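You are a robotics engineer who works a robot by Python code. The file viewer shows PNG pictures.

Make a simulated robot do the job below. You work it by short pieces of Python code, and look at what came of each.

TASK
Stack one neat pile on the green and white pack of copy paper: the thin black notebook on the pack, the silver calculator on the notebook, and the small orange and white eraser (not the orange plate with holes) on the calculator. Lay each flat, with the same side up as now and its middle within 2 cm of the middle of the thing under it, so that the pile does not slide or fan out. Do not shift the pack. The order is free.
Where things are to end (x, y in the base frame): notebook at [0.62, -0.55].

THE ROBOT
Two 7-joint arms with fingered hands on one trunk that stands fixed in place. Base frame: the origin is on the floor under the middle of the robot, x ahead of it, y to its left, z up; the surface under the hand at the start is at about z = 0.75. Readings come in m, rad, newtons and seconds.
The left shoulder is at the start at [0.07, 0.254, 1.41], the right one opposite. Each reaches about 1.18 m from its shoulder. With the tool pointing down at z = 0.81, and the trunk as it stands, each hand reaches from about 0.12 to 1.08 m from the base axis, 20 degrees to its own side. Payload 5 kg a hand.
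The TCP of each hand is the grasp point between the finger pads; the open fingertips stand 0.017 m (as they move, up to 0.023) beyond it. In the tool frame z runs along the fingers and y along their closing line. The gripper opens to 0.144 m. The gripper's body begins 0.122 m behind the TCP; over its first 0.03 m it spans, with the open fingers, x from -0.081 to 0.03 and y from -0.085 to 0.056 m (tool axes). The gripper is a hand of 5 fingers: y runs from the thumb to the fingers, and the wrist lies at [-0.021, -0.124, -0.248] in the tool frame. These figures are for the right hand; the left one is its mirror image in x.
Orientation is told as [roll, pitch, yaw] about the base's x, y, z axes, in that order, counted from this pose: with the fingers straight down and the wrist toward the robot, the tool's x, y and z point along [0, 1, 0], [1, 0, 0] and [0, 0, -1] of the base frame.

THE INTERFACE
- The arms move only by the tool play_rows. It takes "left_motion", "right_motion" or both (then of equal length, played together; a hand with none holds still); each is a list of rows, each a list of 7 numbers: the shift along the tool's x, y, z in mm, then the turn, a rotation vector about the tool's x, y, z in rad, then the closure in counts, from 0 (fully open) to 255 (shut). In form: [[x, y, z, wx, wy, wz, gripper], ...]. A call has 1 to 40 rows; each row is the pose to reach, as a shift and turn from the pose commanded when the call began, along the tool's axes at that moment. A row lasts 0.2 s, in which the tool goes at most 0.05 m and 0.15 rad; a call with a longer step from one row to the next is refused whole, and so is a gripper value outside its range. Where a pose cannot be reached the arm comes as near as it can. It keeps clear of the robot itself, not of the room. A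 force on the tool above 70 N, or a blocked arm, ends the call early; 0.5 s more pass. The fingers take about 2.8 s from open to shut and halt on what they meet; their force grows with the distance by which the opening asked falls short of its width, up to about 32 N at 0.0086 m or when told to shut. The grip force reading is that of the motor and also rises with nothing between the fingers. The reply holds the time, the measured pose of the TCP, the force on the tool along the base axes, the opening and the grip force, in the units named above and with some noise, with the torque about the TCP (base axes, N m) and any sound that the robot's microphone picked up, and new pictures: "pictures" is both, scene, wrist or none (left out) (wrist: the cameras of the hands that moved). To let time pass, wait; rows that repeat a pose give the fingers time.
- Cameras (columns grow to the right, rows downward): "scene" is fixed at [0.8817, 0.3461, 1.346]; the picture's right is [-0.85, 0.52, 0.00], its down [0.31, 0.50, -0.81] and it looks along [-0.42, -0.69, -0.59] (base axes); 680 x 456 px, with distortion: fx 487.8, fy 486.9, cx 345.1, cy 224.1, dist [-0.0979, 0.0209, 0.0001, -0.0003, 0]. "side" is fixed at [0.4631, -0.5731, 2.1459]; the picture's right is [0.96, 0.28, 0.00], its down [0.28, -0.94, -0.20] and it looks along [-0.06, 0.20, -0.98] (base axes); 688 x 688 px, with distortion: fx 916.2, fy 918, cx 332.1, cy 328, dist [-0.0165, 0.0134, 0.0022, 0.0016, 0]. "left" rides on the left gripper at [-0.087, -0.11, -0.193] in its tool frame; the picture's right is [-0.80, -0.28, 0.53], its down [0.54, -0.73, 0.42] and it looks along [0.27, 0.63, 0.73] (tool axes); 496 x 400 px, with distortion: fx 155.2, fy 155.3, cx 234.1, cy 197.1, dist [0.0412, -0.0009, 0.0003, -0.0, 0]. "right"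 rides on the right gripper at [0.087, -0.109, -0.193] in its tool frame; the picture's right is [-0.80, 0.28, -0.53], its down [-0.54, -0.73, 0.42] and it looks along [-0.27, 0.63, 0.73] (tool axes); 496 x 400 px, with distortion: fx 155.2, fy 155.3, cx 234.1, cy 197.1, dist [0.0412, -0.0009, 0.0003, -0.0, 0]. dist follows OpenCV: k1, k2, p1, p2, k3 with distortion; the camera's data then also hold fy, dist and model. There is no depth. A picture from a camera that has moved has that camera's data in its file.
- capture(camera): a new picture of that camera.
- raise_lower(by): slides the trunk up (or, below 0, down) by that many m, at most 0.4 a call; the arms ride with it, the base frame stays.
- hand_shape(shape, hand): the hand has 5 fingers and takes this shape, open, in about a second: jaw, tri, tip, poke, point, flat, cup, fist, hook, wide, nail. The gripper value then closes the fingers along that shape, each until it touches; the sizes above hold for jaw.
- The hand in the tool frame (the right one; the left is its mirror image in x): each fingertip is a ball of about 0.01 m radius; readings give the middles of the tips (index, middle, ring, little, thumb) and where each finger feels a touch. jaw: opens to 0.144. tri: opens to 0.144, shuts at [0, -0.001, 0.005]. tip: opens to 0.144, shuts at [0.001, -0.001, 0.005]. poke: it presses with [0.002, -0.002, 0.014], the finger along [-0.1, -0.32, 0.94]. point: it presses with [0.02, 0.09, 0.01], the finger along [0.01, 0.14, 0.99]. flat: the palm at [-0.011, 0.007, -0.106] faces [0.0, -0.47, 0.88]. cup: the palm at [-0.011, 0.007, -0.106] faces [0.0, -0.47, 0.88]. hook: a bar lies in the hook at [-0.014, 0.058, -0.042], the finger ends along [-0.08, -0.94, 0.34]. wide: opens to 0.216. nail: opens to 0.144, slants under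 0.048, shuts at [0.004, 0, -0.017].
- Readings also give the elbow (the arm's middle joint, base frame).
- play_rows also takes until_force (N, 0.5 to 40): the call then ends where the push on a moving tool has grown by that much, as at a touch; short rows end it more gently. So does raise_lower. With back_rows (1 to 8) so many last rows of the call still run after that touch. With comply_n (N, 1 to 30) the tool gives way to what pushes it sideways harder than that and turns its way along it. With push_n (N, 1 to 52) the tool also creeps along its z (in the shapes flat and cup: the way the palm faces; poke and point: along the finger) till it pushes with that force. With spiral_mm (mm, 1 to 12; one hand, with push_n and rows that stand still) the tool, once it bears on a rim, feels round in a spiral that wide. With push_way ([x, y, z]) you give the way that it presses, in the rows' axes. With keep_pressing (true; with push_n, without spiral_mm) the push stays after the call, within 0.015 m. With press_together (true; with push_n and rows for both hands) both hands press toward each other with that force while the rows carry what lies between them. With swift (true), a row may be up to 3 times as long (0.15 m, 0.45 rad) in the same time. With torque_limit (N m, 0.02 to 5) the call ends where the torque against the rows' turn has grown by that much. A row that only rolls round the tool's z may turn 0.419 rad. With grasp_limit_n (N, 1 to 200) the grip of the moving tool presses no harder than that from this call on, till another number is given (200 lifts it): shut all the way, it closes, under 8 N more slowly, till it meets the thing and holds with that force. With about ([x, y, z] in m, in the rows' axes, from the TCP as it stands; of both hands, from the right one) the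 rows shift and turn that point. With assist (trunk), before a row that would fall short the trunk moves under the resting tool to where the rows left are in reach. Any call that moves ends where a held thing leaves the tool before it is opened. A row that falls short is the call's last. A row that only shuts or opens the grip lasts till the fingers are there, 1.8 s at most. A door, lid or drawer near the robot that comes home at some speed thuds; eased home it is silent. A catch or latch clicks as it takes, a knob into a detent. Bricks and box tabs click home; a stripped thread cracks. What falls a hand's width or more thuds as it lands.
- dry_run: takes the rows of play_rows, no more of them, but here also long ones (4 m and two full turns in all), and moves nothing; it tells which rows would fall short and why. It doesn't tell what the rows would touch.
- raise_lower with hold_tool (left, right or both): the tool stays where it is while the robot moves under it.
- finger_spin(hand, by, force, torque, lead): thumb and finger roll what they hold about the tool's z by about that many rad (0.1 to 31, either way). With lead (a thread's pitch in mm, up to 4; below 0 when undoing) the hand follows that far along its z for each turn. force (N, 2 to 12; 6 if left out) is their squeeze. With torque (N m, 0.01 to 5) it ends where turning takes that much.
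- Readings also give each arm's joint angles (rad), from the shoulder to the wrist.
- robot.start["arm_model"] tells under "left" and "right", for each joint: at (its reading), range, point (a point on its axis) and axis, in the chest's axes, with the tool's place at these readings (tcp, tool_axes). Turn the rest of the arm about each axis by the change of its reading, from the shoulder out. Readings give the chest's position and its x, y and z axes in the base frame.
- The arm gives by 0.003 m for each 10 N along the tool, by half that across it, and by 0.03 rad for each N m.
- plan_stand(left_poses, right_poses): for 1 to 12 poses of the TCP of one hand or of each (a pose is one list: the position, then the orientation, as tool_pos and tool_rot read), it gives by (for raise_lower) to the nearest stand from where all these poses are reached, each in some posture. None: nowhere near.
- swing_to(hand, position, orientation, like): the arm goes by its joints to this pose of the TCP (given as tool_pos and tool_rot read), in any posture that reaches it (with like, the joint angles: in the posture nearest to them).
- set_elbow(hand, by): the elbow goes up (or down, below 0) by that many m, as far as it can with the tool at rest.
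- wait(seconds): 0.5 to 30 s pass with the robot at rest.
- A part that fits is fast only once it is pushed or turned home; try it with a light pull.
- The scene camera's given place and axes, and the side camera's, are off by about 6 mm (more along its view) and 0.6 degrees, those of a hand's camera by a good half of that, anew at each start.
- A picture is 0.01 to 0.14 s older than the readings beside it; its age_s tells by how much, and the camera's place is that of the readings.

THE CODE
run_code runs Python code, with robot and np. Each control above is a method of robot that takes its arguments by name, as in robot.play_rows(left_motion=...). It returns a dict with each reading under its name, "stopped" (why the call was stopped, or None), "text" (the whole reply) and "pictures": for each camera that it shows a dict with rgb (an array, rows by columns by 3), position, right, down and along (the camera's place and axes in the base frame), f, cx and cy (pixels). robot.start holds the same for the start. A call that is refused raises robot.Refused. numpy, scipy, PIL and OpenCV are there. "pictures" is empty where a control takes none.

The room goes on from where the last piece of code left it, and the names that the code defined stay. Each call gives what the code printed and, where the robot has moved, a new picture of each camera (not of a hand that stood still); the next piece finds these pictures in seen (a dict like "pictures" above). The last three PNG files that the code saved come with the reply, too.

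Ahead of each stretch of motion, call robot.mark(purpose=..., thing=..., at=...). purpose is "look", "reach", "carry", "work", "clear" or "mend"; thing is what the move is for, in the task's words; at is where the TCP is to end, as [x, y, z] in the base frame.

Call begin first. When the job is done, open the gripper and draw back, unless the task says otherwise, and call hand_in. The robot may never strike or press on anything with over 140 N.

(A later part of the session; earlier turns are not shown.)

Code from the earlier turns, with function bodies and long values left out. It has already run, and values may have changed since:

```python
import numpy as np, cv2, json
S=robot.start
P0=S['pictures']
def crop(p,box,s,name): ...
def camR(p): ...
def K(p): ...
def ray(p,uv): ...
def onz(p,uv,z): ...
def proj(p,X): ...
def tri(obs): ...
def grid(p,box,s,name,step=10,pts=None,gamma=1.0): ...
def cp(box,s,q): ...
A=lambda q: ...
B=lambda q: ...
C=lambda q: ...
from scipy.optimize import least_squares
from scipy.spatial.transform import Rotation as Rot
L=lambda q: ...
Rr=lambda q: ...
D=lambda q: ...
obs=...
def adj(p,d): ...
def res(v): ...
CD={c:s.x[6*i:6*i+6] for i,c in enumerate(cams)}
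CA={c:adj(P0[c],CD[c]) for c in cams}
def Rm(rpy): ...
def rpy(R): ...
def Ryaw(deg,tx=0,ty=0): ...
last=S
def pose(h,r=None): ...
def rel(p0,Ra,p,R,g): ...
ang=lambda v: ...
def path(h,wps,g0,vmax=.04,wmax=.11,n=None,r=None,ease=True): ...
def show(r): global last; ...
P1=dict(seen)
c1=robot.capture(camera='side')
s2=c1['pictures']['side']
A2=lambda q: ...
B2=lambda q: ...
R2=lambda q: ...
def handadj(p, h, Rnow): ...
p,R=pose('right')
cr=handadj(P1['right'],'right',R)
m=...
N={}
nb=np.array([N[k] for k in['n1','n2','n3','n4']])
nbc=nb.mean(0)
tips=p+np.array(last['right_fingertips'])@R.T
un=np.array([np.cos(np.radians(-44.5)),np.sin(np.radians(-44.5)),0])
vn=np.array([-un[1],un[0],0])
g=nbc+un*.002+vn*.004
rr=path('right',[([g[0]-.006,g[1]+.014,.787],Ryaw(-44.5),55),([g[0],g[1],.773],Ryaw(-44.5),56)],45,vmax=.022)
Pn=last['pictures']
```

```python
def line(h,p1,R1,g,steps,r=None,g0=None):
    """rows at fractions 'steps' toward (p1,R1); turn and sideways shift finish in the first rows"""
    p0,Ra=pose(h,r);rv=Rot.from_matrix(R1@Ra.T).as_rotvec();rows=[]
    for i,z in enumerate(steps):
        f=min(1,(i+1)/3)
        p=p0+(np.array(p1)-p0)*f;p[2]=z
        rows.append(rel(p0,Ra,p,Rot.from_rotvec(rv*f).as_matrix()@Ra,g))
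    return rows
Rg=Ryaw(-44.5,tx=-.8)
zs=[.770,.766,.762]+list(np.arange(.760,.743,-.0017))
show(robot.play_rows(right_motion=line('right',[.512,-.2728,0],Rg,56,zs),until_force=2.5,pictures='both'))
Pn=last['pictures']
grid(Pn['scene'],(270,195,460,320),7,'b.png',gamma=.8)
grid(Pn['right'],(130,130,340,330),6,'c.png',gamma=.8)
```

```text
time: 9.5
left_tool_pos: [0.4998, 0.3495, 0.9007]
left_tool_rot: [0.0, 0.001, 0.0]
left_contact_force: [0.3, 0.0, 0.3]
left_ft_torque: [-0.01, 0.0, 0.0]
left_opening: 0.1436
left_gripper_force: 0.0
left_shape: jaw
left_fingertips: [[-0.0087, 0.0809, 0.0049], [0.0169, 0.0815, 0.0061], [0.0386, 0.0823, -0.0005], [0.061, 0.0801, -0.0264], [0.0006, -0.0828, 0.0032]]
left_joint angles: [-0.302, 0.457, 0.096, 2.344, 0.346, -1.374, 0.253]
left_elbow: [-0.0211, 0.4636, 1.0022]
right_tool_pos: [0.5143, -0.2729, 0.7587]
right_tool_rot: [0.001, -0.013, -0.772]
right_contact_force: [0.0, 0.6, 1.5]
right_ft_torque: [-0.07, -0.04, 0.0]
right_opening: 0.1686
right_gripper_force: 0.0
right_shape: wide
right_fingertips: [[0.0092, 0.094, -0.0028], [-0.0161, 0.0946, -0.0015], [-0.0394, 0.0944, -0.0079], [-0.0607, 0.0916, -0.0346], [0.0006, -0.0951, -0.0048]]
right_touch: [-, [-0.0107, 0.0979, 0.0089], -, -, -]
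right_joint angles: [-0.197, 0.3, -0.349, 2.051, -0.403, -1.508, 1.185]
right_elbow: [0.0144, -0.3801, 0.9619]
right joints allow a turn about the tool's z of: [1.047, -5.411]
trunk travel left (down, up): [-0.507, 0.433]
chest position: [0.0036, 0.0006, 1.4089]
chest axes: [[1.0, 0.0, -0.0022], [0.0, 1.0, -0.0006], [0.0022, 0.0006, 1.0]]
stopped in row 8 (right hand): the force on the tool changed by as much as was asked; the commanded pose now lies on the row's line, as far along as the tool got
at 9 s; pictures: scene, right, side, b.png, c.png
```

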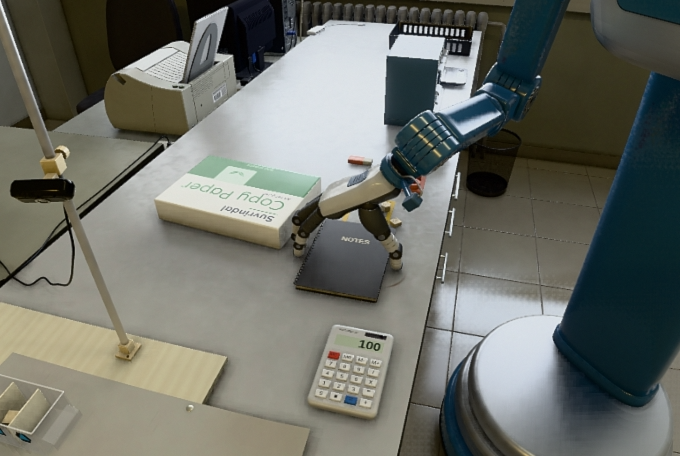

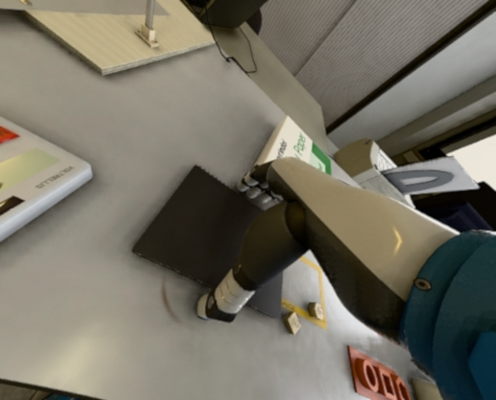

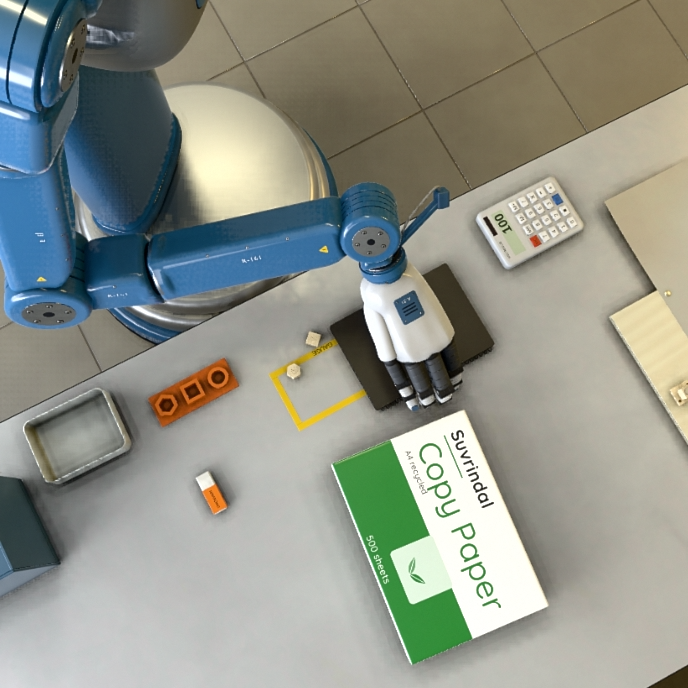

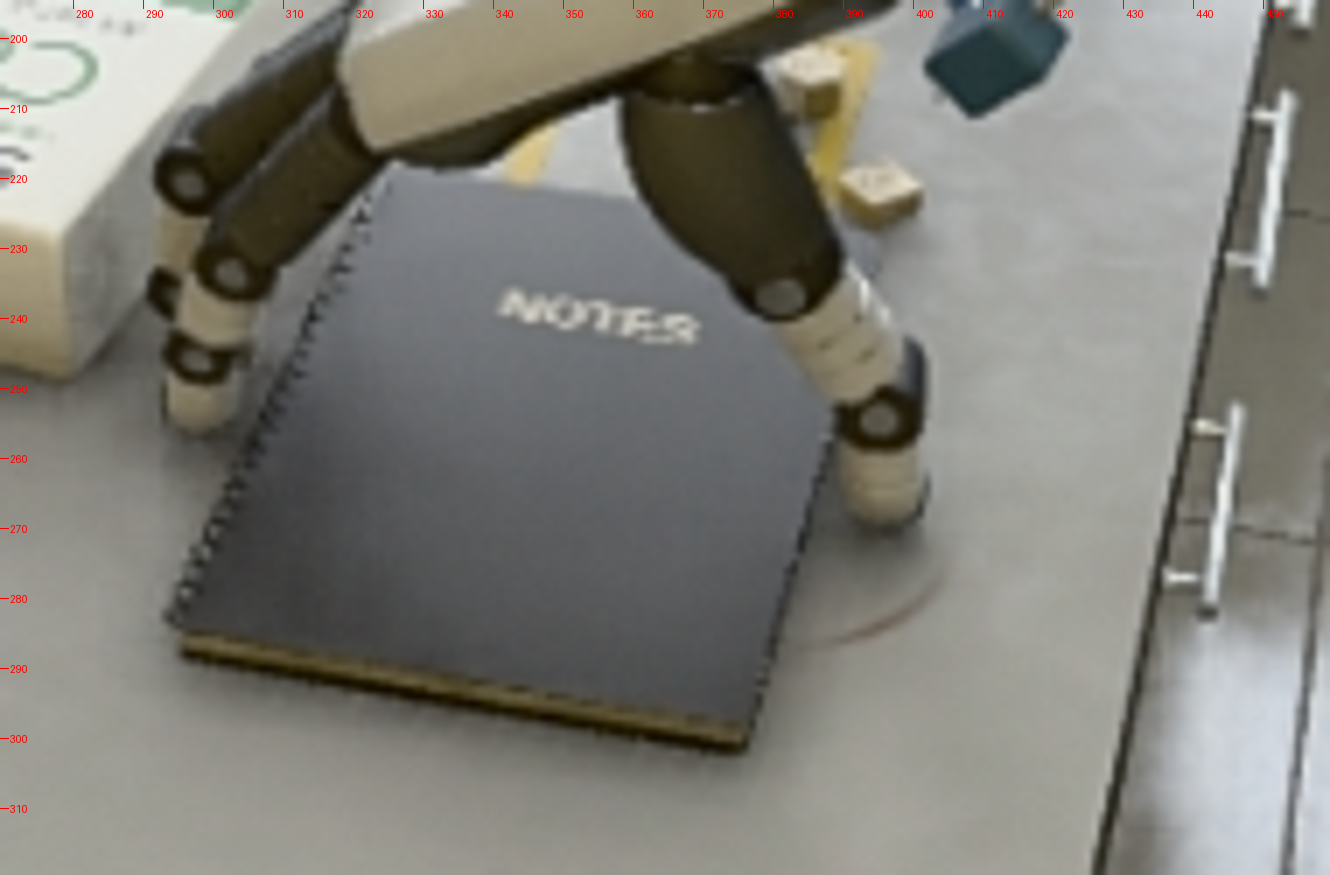

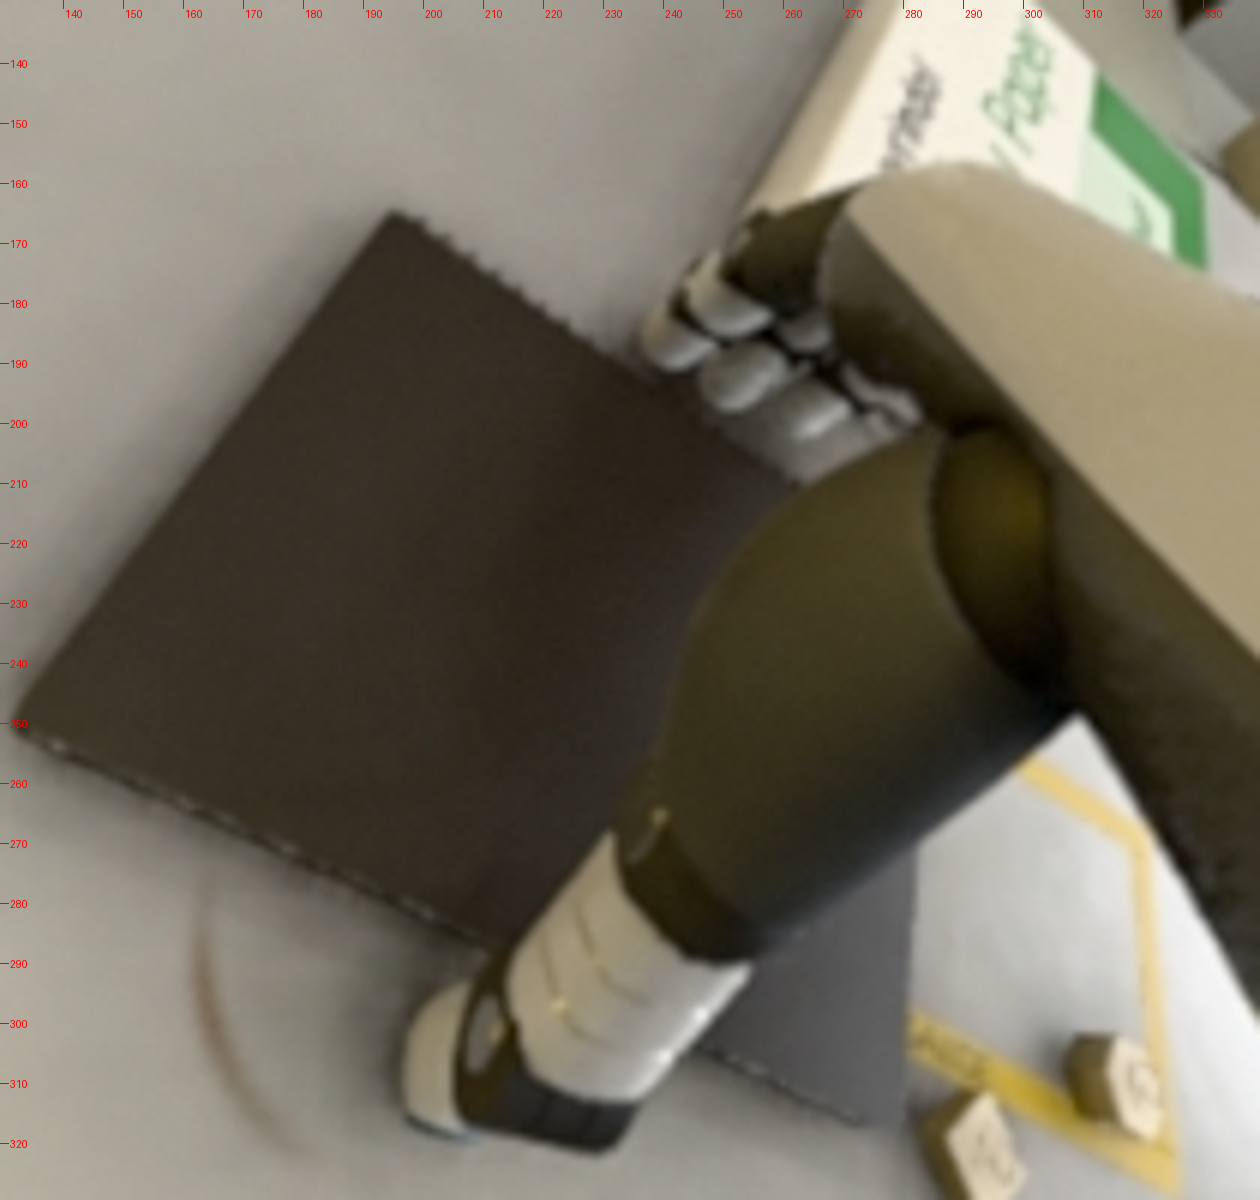

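```python
rows=[[0,0,-2.5,0,0,0,62],[0,0,-4.5,0,0,0,70],[0,0,-5,0,0,0,77],[0,0,-5,0,0,0,255],[0,0,-5,0,0,0,255],[0,0,-5,0,0,0,255]]
show(robot.play_rows(right_motion=rows,grasp_limit_n=14,pictures='both'))
Pn=last['pictures']
grid(Pn['scene'],(270,195,460,320),7,'b.png',gamma=.8)
grid(Pn['right'],(120,130,340,330),6,'c.png',gamma=.8)
```

```text
time: 11.4
left_tool_pos: [0.4997, 0.3495, 0.9007]
left_tool_rot: [0.0, 0.001, 0.0]
left_contact_force: [0.0, 0.7, 0.1]
left_mean force: [0.35, -0.05, 0.3]
left_ft_torque: [-0.02, 0.03, -0.01]
left_opening: 0.1436
left_gripper_force: 0.1
left_shape: jaw
left_fingertips: [[-0.0087, 0.0809, 0.0049], [0.0169, 0.0815, 0.0061], [0.0386, 0.0823, -0.0005], [0.061, 0.0801, -0.0264], [0.0006, -0.0828, 0.0032]]
left_joint angles: [-0.302, 0.457, 0.096, 2.342, 0.346, -1.374, 0.253]
left_elbow: [-0.0211, 0.4636, 1.0022]
right_tool_pos: [0.5149, -0.2733, 0.7637]
right_tool_rot: [0.0, -0.003, -0.771]
right_contact_force: [0.1, 0.3, 2.0]
right_mean force: [-0.55, 0.11, 2.52]
right_ft_torque: [0.14, 0.21, 0.0]
right_opening: 0.1535
right_gripper_force: 14.3
right_shape: wide
right_fingertips: [[0.0089, 0.0862, 0.0024], [-0.0159, 0.0857, 0.0025], [-0.0389, 0.0846, -0.0007], [-0.0617, 0.0803, -0.0268], [-0.0001, -0.0853, 0.0013]]
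right_touch: [[0.0088, 0.0779, 0.0006], [-0.0153, 0.0799, 0.0034], [-0.039, 0.0786, 0.0016], -, [0.0007, -0.0762, 0.0001]]
right_joint angles: [-0.195, 0.302, -0.344, 2.063, -0.391, -1.52, 1.175]
right_elbow: [0.0133, -0.382, 0.9622]
right joints allow a turn about the tool's z of: [1.047, -5.411]
trunk travel left (down, up): [-0.507, 0.433]
chest position: [0.0035, 0.0007, 1.409]
chest axes: [[1.0, 0.0, -0.0022], [0.0, 1.0, -0.0006], [0.0022, 0.0006, 1.0]]
at 11 s; pictures: scene, right, side, b.png, c.png
```

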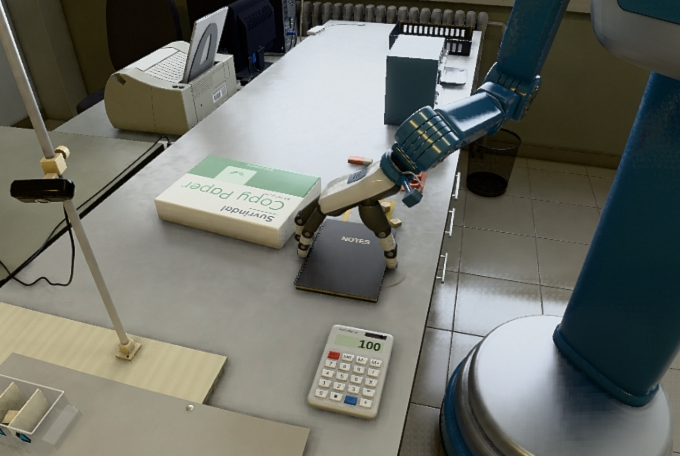

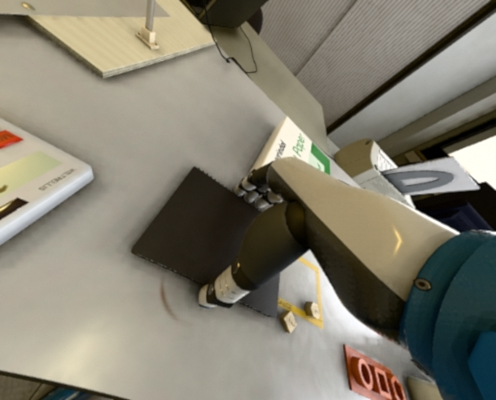

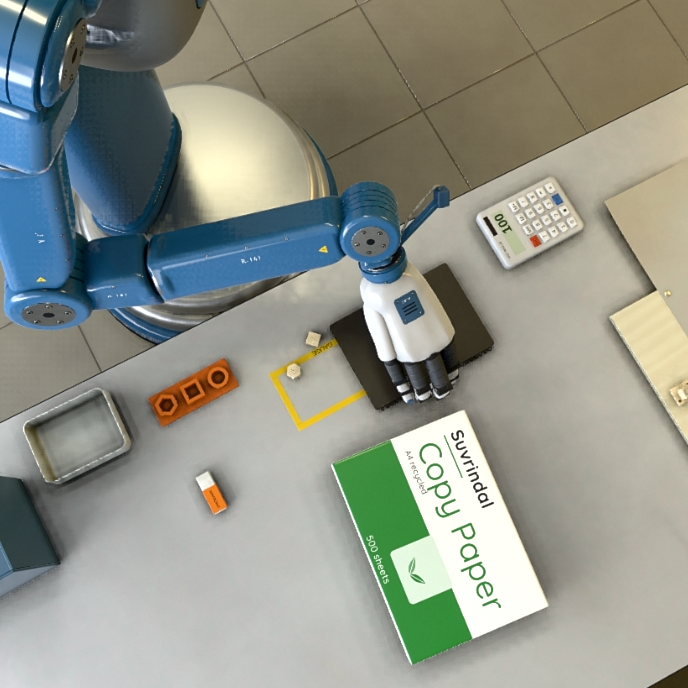

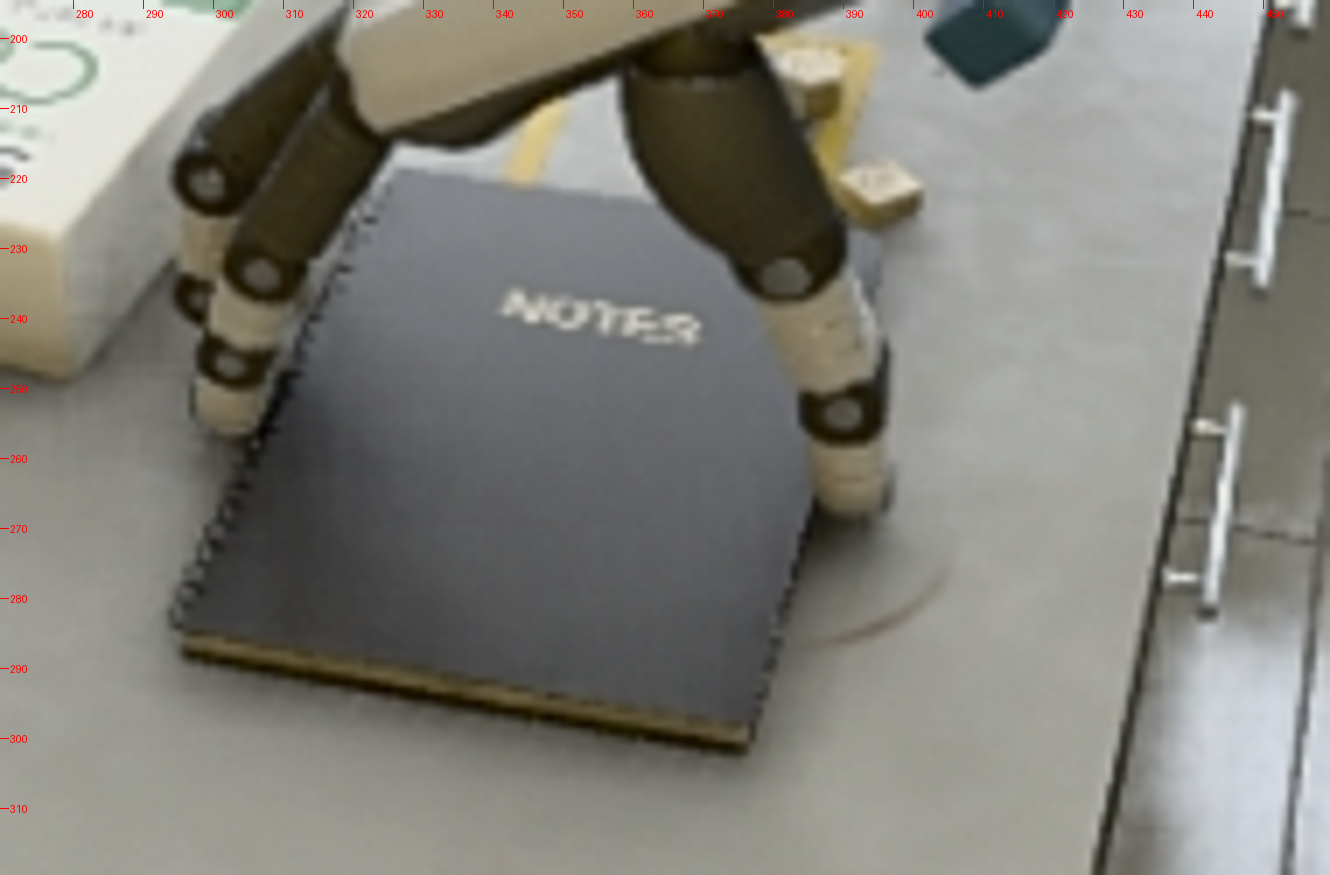

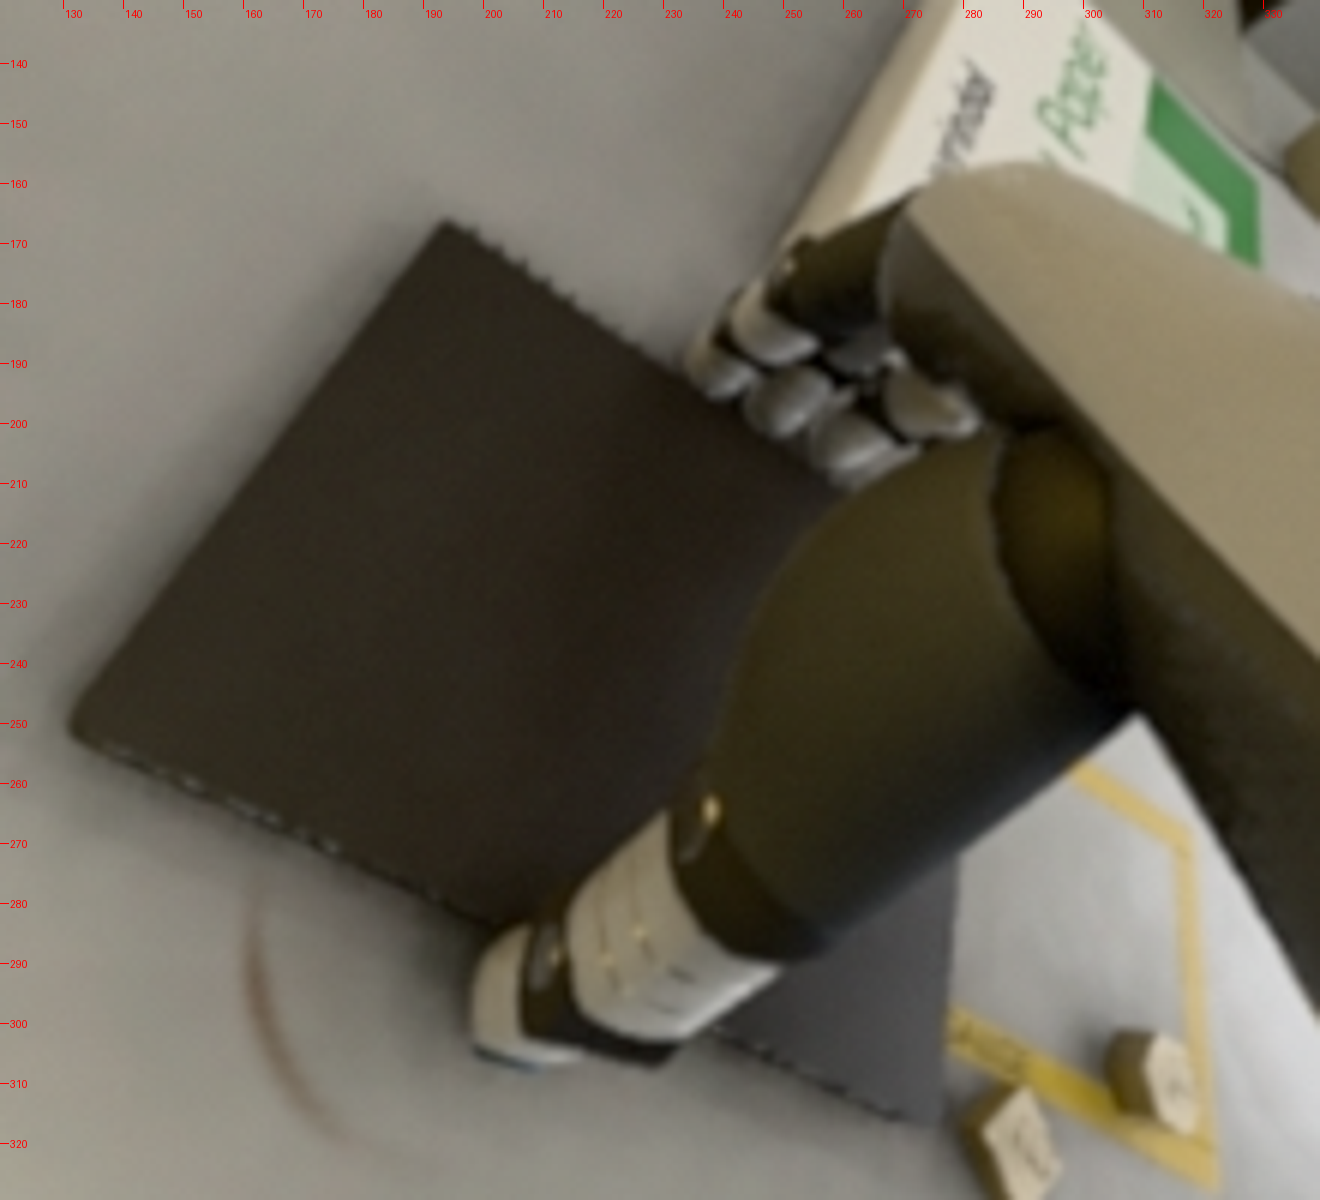

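```python
Pg=Pn;rg=last
robot.mark(purpose='carry',thing='thin black notebook',at=[.623,-.551,.815])
rows=[[0,0,-z,0,0,0,255] for z in (2,5,10,17,26,36,46,55,62,66,68)]
show(robot.play_rows(right_motion=rows,pictures='both'))
Pn=last['pictures']
grid(Pn['scene'],(260,160,450,310),7,'b.png',gamma=.8)
grid(Pn['right'],(120,130,340,330),6,'c.png',gamma=.8)
```

```text
time: 14.0
left_tool_pos: [0.4998, 0.3494, 0.9007]
left_tool_rot: [0.0, 0.001, 0.0]
left_contact_force: [0.3, 0.3, -0.2]
left_ft_torque: [-0.02, 0.0, -0.01]
left_opening: 0.1436
left_gripper_force: 0.2
left_shape: jaw
left_fingertips: [[-0.0087, 0.0809, 0.0049], [0.0169, 0.0815, 0.0061], [0.0386, 0.0823, -0.0005], [0.061, 0.0801, -0.0264], [0.0006, -0.0828, 0.0032]]
left_joint angles: [-0.302, 0.457, 0.096, 2.344, 0.346, -1.374, 0.253]
left_elbow: [-0.0211, 0.4636, 1.0022]
right_tool_pos: [0.5139, -0.273, 0.8303]
right_tool_rot: [0.003, -0.009, -0.773]
right_contact_force: [0.1, -0.9, -3.3]
right_ft_torque: [0.02, 0.01, -0.02]
right_opening: 0.1512
right_gripper_force: 13.8
right_shape: wide
right_fingertips: [[0.0083, 0.0847, 0.0035], [-0.016, 0.0863, 0.0037], [-0.0389, 0.0846, -0.0007], [-0.0617, 0.0803, -0.0268], [0.0001, -0.0858, 0.0007]]
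right_touch: [[0.009, 0.0774, 0.0021], [-0.0146, 0.0775, 0.0021], [-0.039, 0.0765, 0.001], -, [-0.0005, -0.0766, 0.001]]
right_joint angles: [-0.162, 0.298, -0.33, 2.196, -0.379, -1.662, 1.101]
right_elbow: [0.0317, -0.3797, 0.9624]
right joints allow a turn about the tool's z of: [0.873, -5.061]
trunk travel left (down, up): [-0.507, 0.433]
chest position: [0.0039, 0.0005, 1.409]
chest axes: [[1.0, 0.0, -0.0025], [0.0, 1.0, -0.0005], [0.0025, 0.0005, 1.0]]
at 14 s; pictures: scene, right, side, b.png, c.png
```

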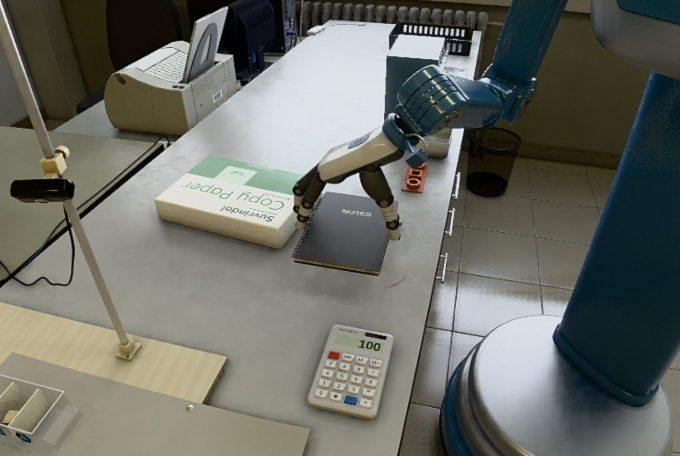

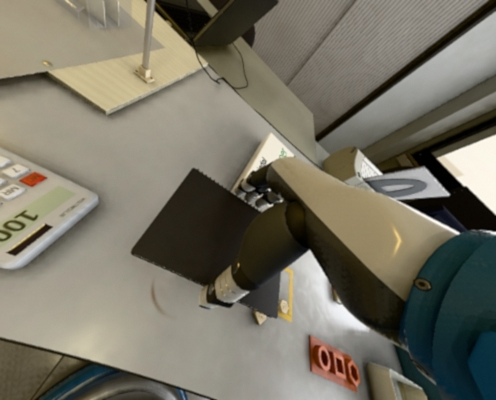

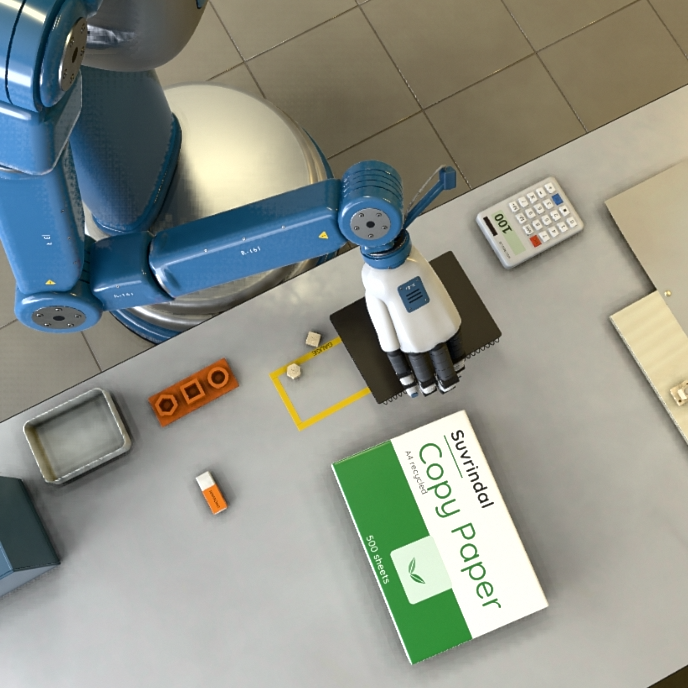

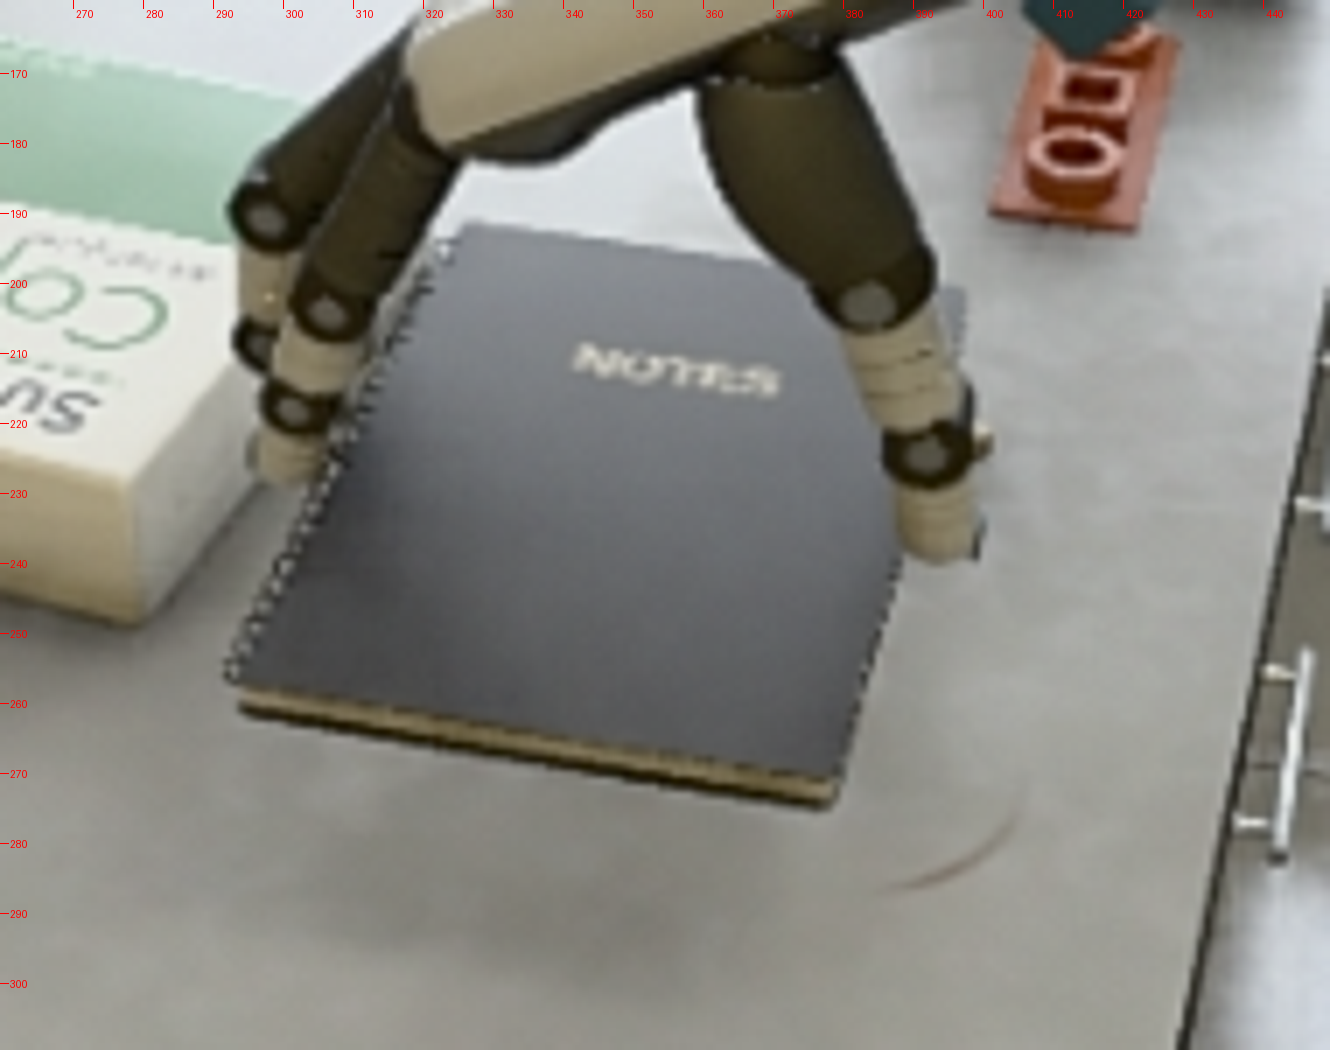

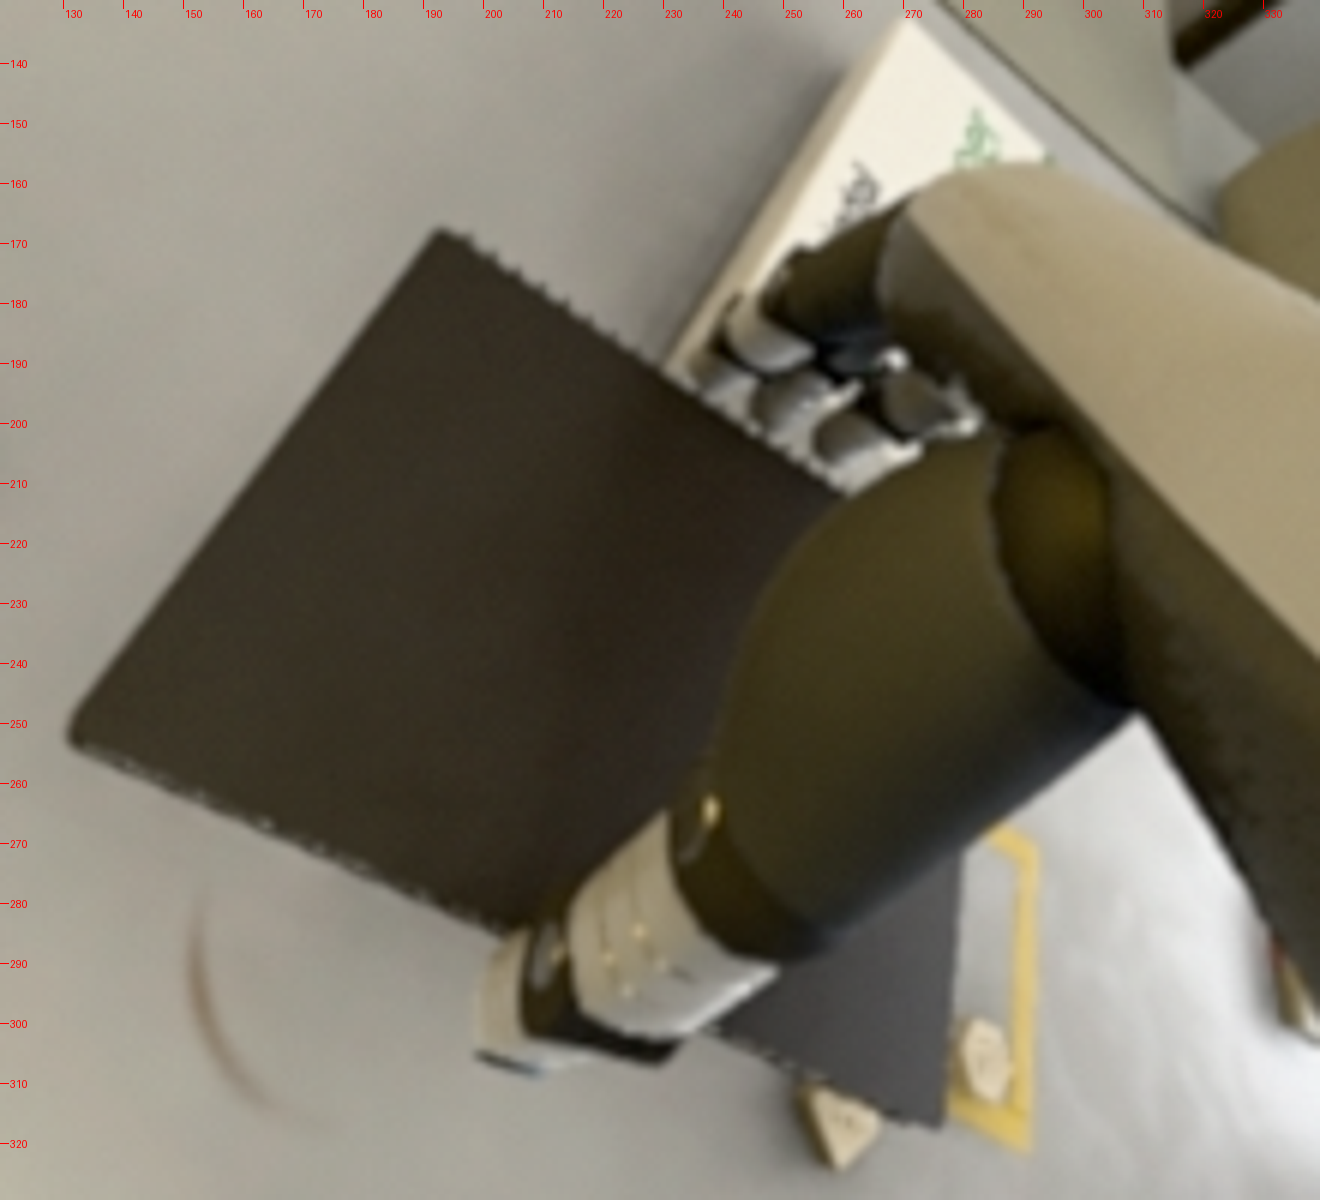

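```python
cams=['side','scene','left','right']
views={'side':(P0['side'],'side',np.eye(3)),'scene':(P0['scene'],'scene',np.eye(3)),'left':(P0['left'],'left',np.eye(3)),'right':(P0['right'],'right',np.eye(3))}
Rs0=Rm(S['right_tool_rot'])
def addview(name,p,r): views[name]=(p,'right',Rm(r['right_tool_rot'])@Rs0.T)
addview('rg',Pg['right'],rg);addview('rl',Pn['right'],last)
G=lambda q:cp((120,130),6,q);Bg=lambda q:cp((270,195),7,q);Bl=lambda q:cp((260,160),7,q)
obs['m2']={'scene':Bg((755,730)),'rg':G((60,728))}
obs['m3']={'scene':Bg((181,628)),'rg':G((445,216)),'side':A2((1226,658))}
obs['m1']={'rg':G((944,1130)),'side':A2((66,531))}
obs['y2']['rg']=G((1221,1190));obs['y2']['rl']=G((1032,1152))
obs['p3']['rl']=G((906,16))
names=list(obs)
def cam(v,name):
    p,c,Q=views[name];d=v[6*cams.index(c):6*cams.index(c)+6]
    return adj(p,np.r_[Q@d[:3],Q@d[3:]])
X0=np.array([tri([(views[c][0],uv) for c,uv in obs[k].items()])[0] for k in names])
def res(v):
    r=[];cs={c:cam(v,c) for c in views}
    X=dict(zip(names,v[24:].reshape(-1,3)))
    for i,c in enumerate(cams):
        s=1 if i<2 else .6
        r+=list(v[6*i:6*i+3]/(.006*s))+list(v[6*i+3:6*i+6]/(.007*s))
    for k in names:
        for c,uv in obs[k].items(): r+=list((proj(cs[c],X[k])[0]-uv)/.6)
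    r+=[(X[k][2]-.7505)/.0005 for k in ['y1','y2','y3','p2b']]
    for g in (['n1','n2','n3','n4','m1','m2','m3'],['p1','p2','p3','p4']):
        z=np.array([X[k][2] for k in g]); r+=list((z-z.mean())/.0005)
    r+=list((X['p2']-X['p2b'])[:2]/.001)
    return np.array(r)
s=least_squares(res,np.r_[np.zeros(24),X0.ravel()],loss='soft_l1')
print(s.cost,s.x[:24].reshape(4,6))
XX=dict(zip(names,s.x[24:].reshape(-1,3)))
for k in names: print(k,XX[k])
CD={c:s.x[6*i:6*i+6] for i,c in enumerate(cams)}
CA={c:adj(P0[c],CD[c]) for c in cams}
pk=np.array([XX[k] for k in['p1','p2','p3','p4']]);pkc=pk.mean(0)
print('pack',pkc,ang(pk[1]+pk[2]-pk[0]-pk[3]),ang(pk[2]+pk[3]-pk[0]-pk[1]),[np.linalg.norm(pk[i]-pk[i-1]) for i in range(4)])
p,R=pose('right',rg)
print('nb in tool',[R.T@(XX[k]-p) for k in('m1','m2','m3')],R.T@((XX['m1']+XX['m3'])/2-p))
p,R=pose('right')
tips=p+np.array(last['right_fingertips'])@R.T
grid(Pn['scene'],(260,160,450,310),7,'b.png',gamma=.8,pts=proj(CA['scene'],tips))
grid(seen['side'],(320,240,520,420),6,'a.png',gamma=.7,pts=proj(CA['side'],tips))
```

```text
17.541217430480366 [[-0.     -0.0014 -0.0009 -0.0019 -0.0039  0.0002]
 [-0.0014 -0.005   0.0116 -0.0009 -0.001   0.0149]
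 [-0.0028 -0.0034  0.0011 -0.0024  0.0008 -0.0034]
 [-0.0009 -0.0006  0.007  -0.0013 -0.0037 -0.0054]]
y1 [ 0.5109 -0.3361  0.7504]
y2 [ 0.3132 -0.3949  0.7505]
y3 [ 0.3832 -0.4647  0.7504]
n1 [ 0.3492 -0.213   0.7617]
n2 [ 0.496  -0.0649  0.7616]
n3 [ 0.6006 -0.1692  0.7616]
n4 [ 0.4533 -0.3176  0.7615]
p1 [ 0.4457 -0.5009  0.8016]
p2 [ 0.6087 -0.3707  0.8016]
p3 [ 0.7934 -0.6037  0.8015]
p4 [ 0.6298 -0.7339  0.8017]
p2b [ 0.6089 -0.3712  0.7505]
red [ 0.6528 -0.0776  0.7678]
blue [0.6702 0.001  0.7638]
hex [ 0.3488 -0.3809  0.7642]
m2 [ 0.5261 -0.1481  0.7615]
m3 [ 0.6327 -0.2525  0.7616]
m1 [ 0.3811 -0.2984  0.7618]
pack [ 0.6194 -0.5523  0.8016] 38.58308293024919 -51.64497124009533 [np.float64(0.29693524985230374), np.float64(0.2086122266633163), np.float64(0.2972989529119655), np.float64(0.20904758035790696)]
nb in tool [array([-0.1112, -0.0785,  0.0017]), array([ 0.0976, -0.0792,  0.0019]), array([0.097 , 0.07  , 0.0023])] [-0.0071 -0.0043  0.002 ]
at 14 s; pictures: b.png, a.png
```

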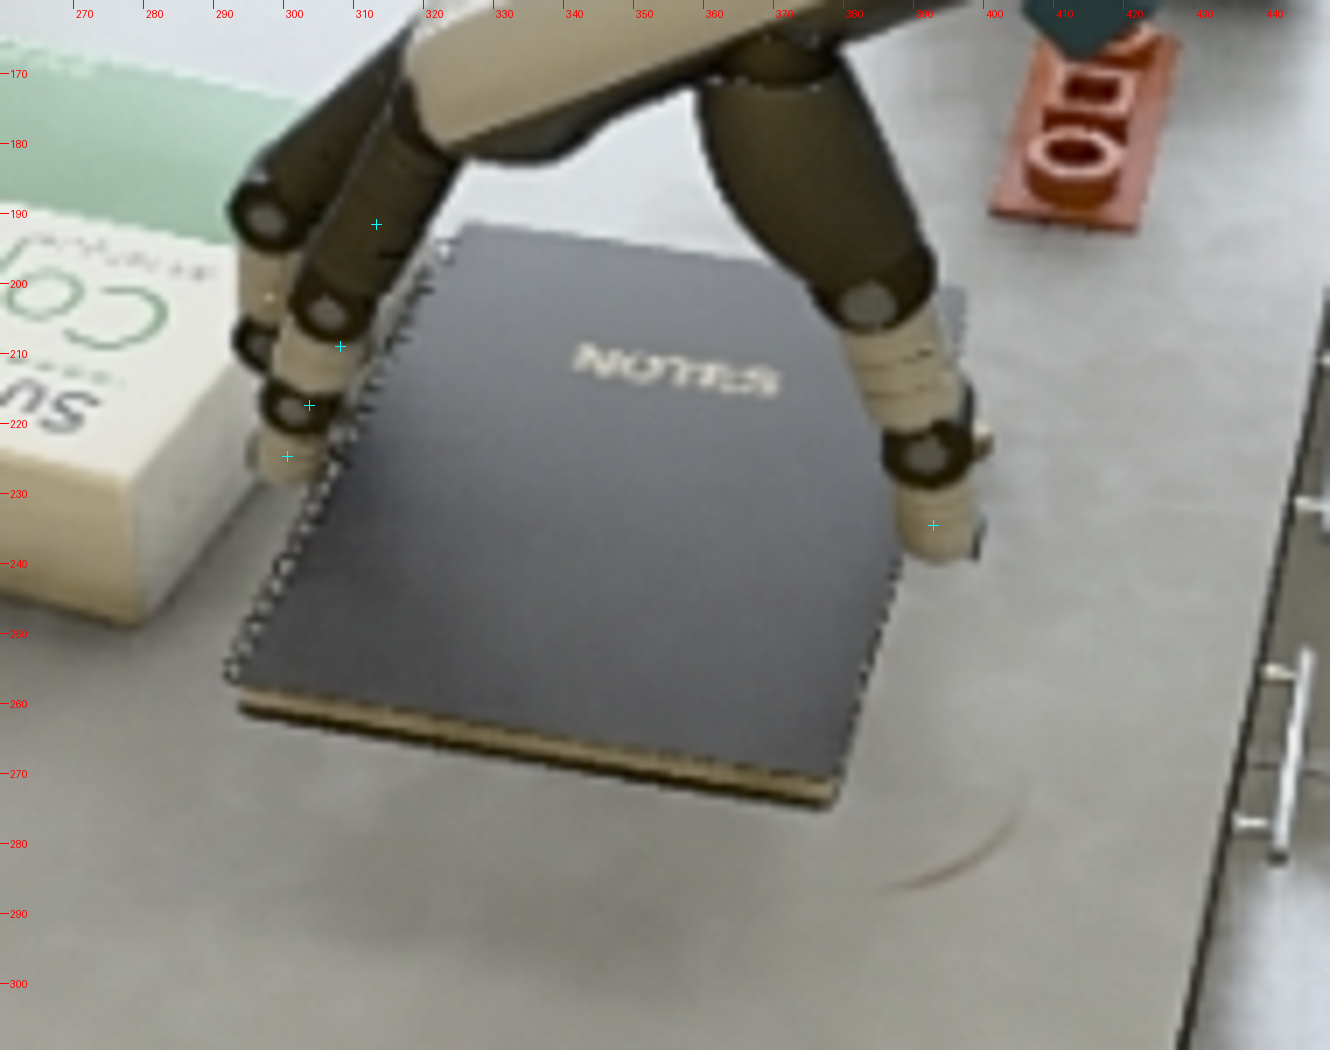

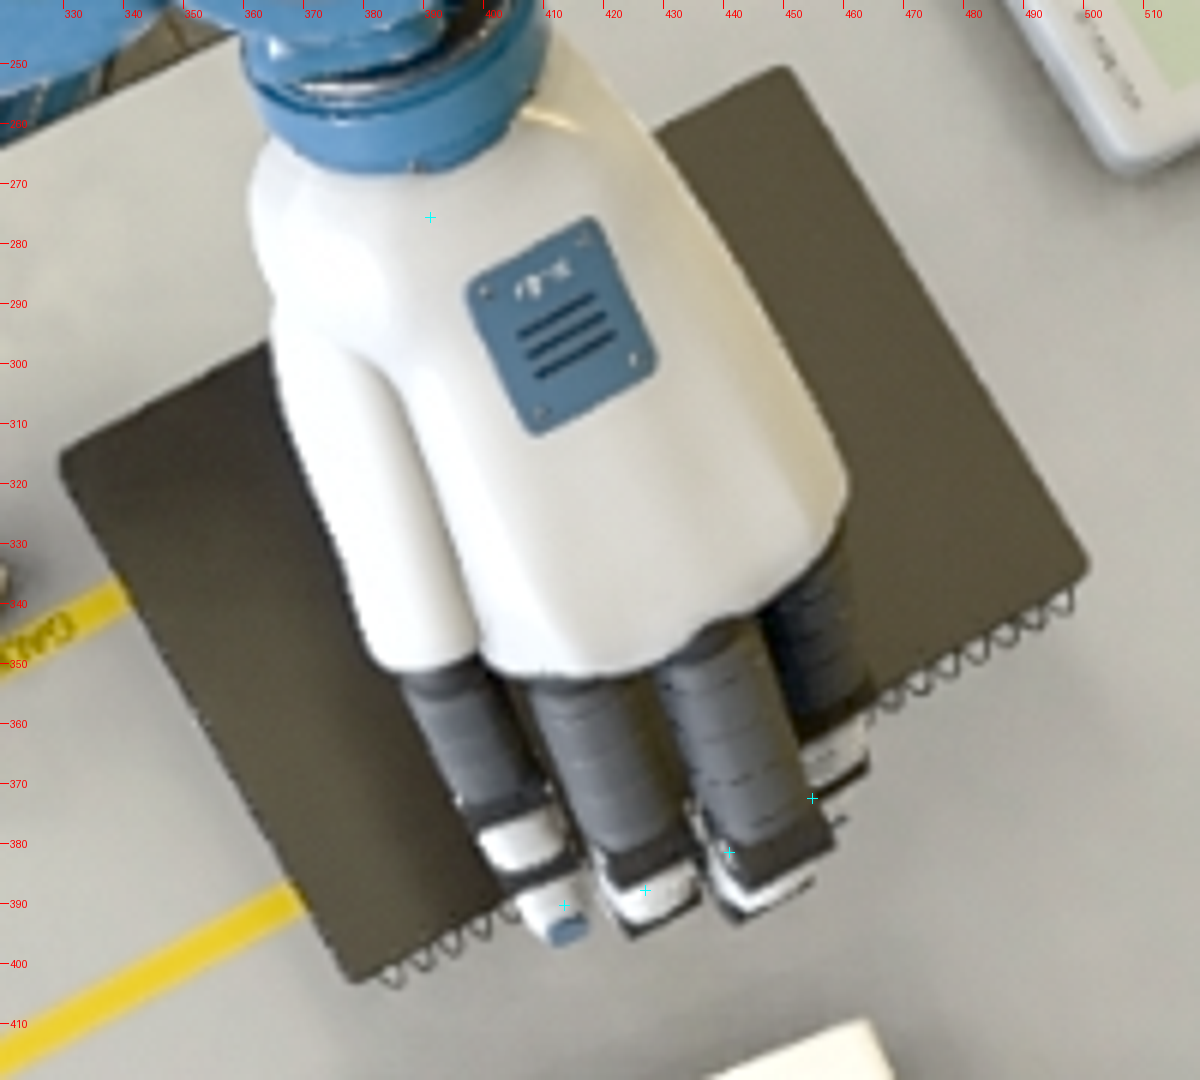

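```python
YP=38.5
Rp=Ryaw(YP,tx=-.3)
off=np.array([-.007,-.003,0])
tgt=pkc-Ryaw(YP)@off
rr=path('right',[([.55,-.36,.842],Ryaw(-18,tx=-.3),255),([tgt[0]-.012,tgt[1]+.03,.838],Ryaw(YP-8,tx=-.3),255),([tgt[0],tgt[1],.827],Rp,255)],255,vmax=.025,wmax=.085)
t=robot.dry_run(right_motion=rr)['text'];print(len(rr),tgt,t)
if 'fall short' not in t:
    robot.mark(purpose='carry',thing='thin black notebook',at=[tgt[0],tgt[1],.815])
    show(robot.play_rows(right_motion=rr,pictures='both'))
    Pn=last['pictures']
    grid(Pn['scene'],(140,100,340,260),6,'b.png',gamma=.8)
```

```text
22 [ 0.6174 -0.545   0.8016] every row is in reach
right fingertips at the last pose, as now bent (base frame): [[0.678, -0.484, 0.826], [0.694, -0.503, 0.826], [0.707, -0.522, 0.83], [0.717, -0.542, 0.856], [0.549, -0.597, 0.827]]
time: 19.6
left_tool_pos: [0.5016, 0.3487, 0.9019]
left_tool_rot: [0.002, 0.001, 0.0]
left_contact_force: [-0.8, 0.0, 0.0]
left_ft_torque: [-0.01, -0.03, -0.03]
left_opening: 0.1436
left_gripper_force: 0.1
left_shape: jaw
left_fingertips: [[-0.0087, 0.0809, 0.0049], [0.0169, 0.0815, 0.0061], [0.0386, 0.0823, -0.0005], [0.061, 0.0801, -0.0264], [0.0006, -0.0828, 0.0032]]
left_joint angles: [-0.304, 0.457, 0.098, 2.346, 0.347, -1.374, 0.253]
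left_elbow: [-0.0215, 0.4662, 1.001]
right_tool_pos: [0.6179, -0.544, 0.8289]
right_tool_rot: [-0.002, -0.002, 0.665]
right_contact_force: [0.7, 0.0, -3.2]
right_ft_torque: [0.01, 0.0, 0.01]
right_opening: 0.1513
right_gripper_force: 14.1
right_shape: wide
right_fingertips: [[0.0083, 0.0847, 0.0035], [-0.0152, 0.086, 0.0033], [-0.0392, 0.0834, -0.0015], [-0.0617, 0.0803, -0.0268], [0.0011, -0.086, 0.0011]]
right_touch: [[0.0091, 0.0783, 0.0026], [-0.0151, 0.0761, 0.0028], [-0.039, 0.0771, 0.0022], -, [0.0015, -0.0764, 0.002]]
right_joint angles: [0.03, 1.101, -0.29, 1.587, 1.508, -0.81, -0.73]
right_elbow: [0.1064, -0.6663, 1.1904]
right joints allow a turn about the tool's z of: [4.712, -2.618]
trunk travel left (down, up): [-0.507, 0.433]
chest position: [0.0046, -0.0021, 1.4077]
chest axes: [[1.0, 0.0, -0.0031], [0.0, 1.0, 0.0014], [0.0031, -0.0014, 1.0]]
at 20 s; pictures: scene, right, side, b.png
```

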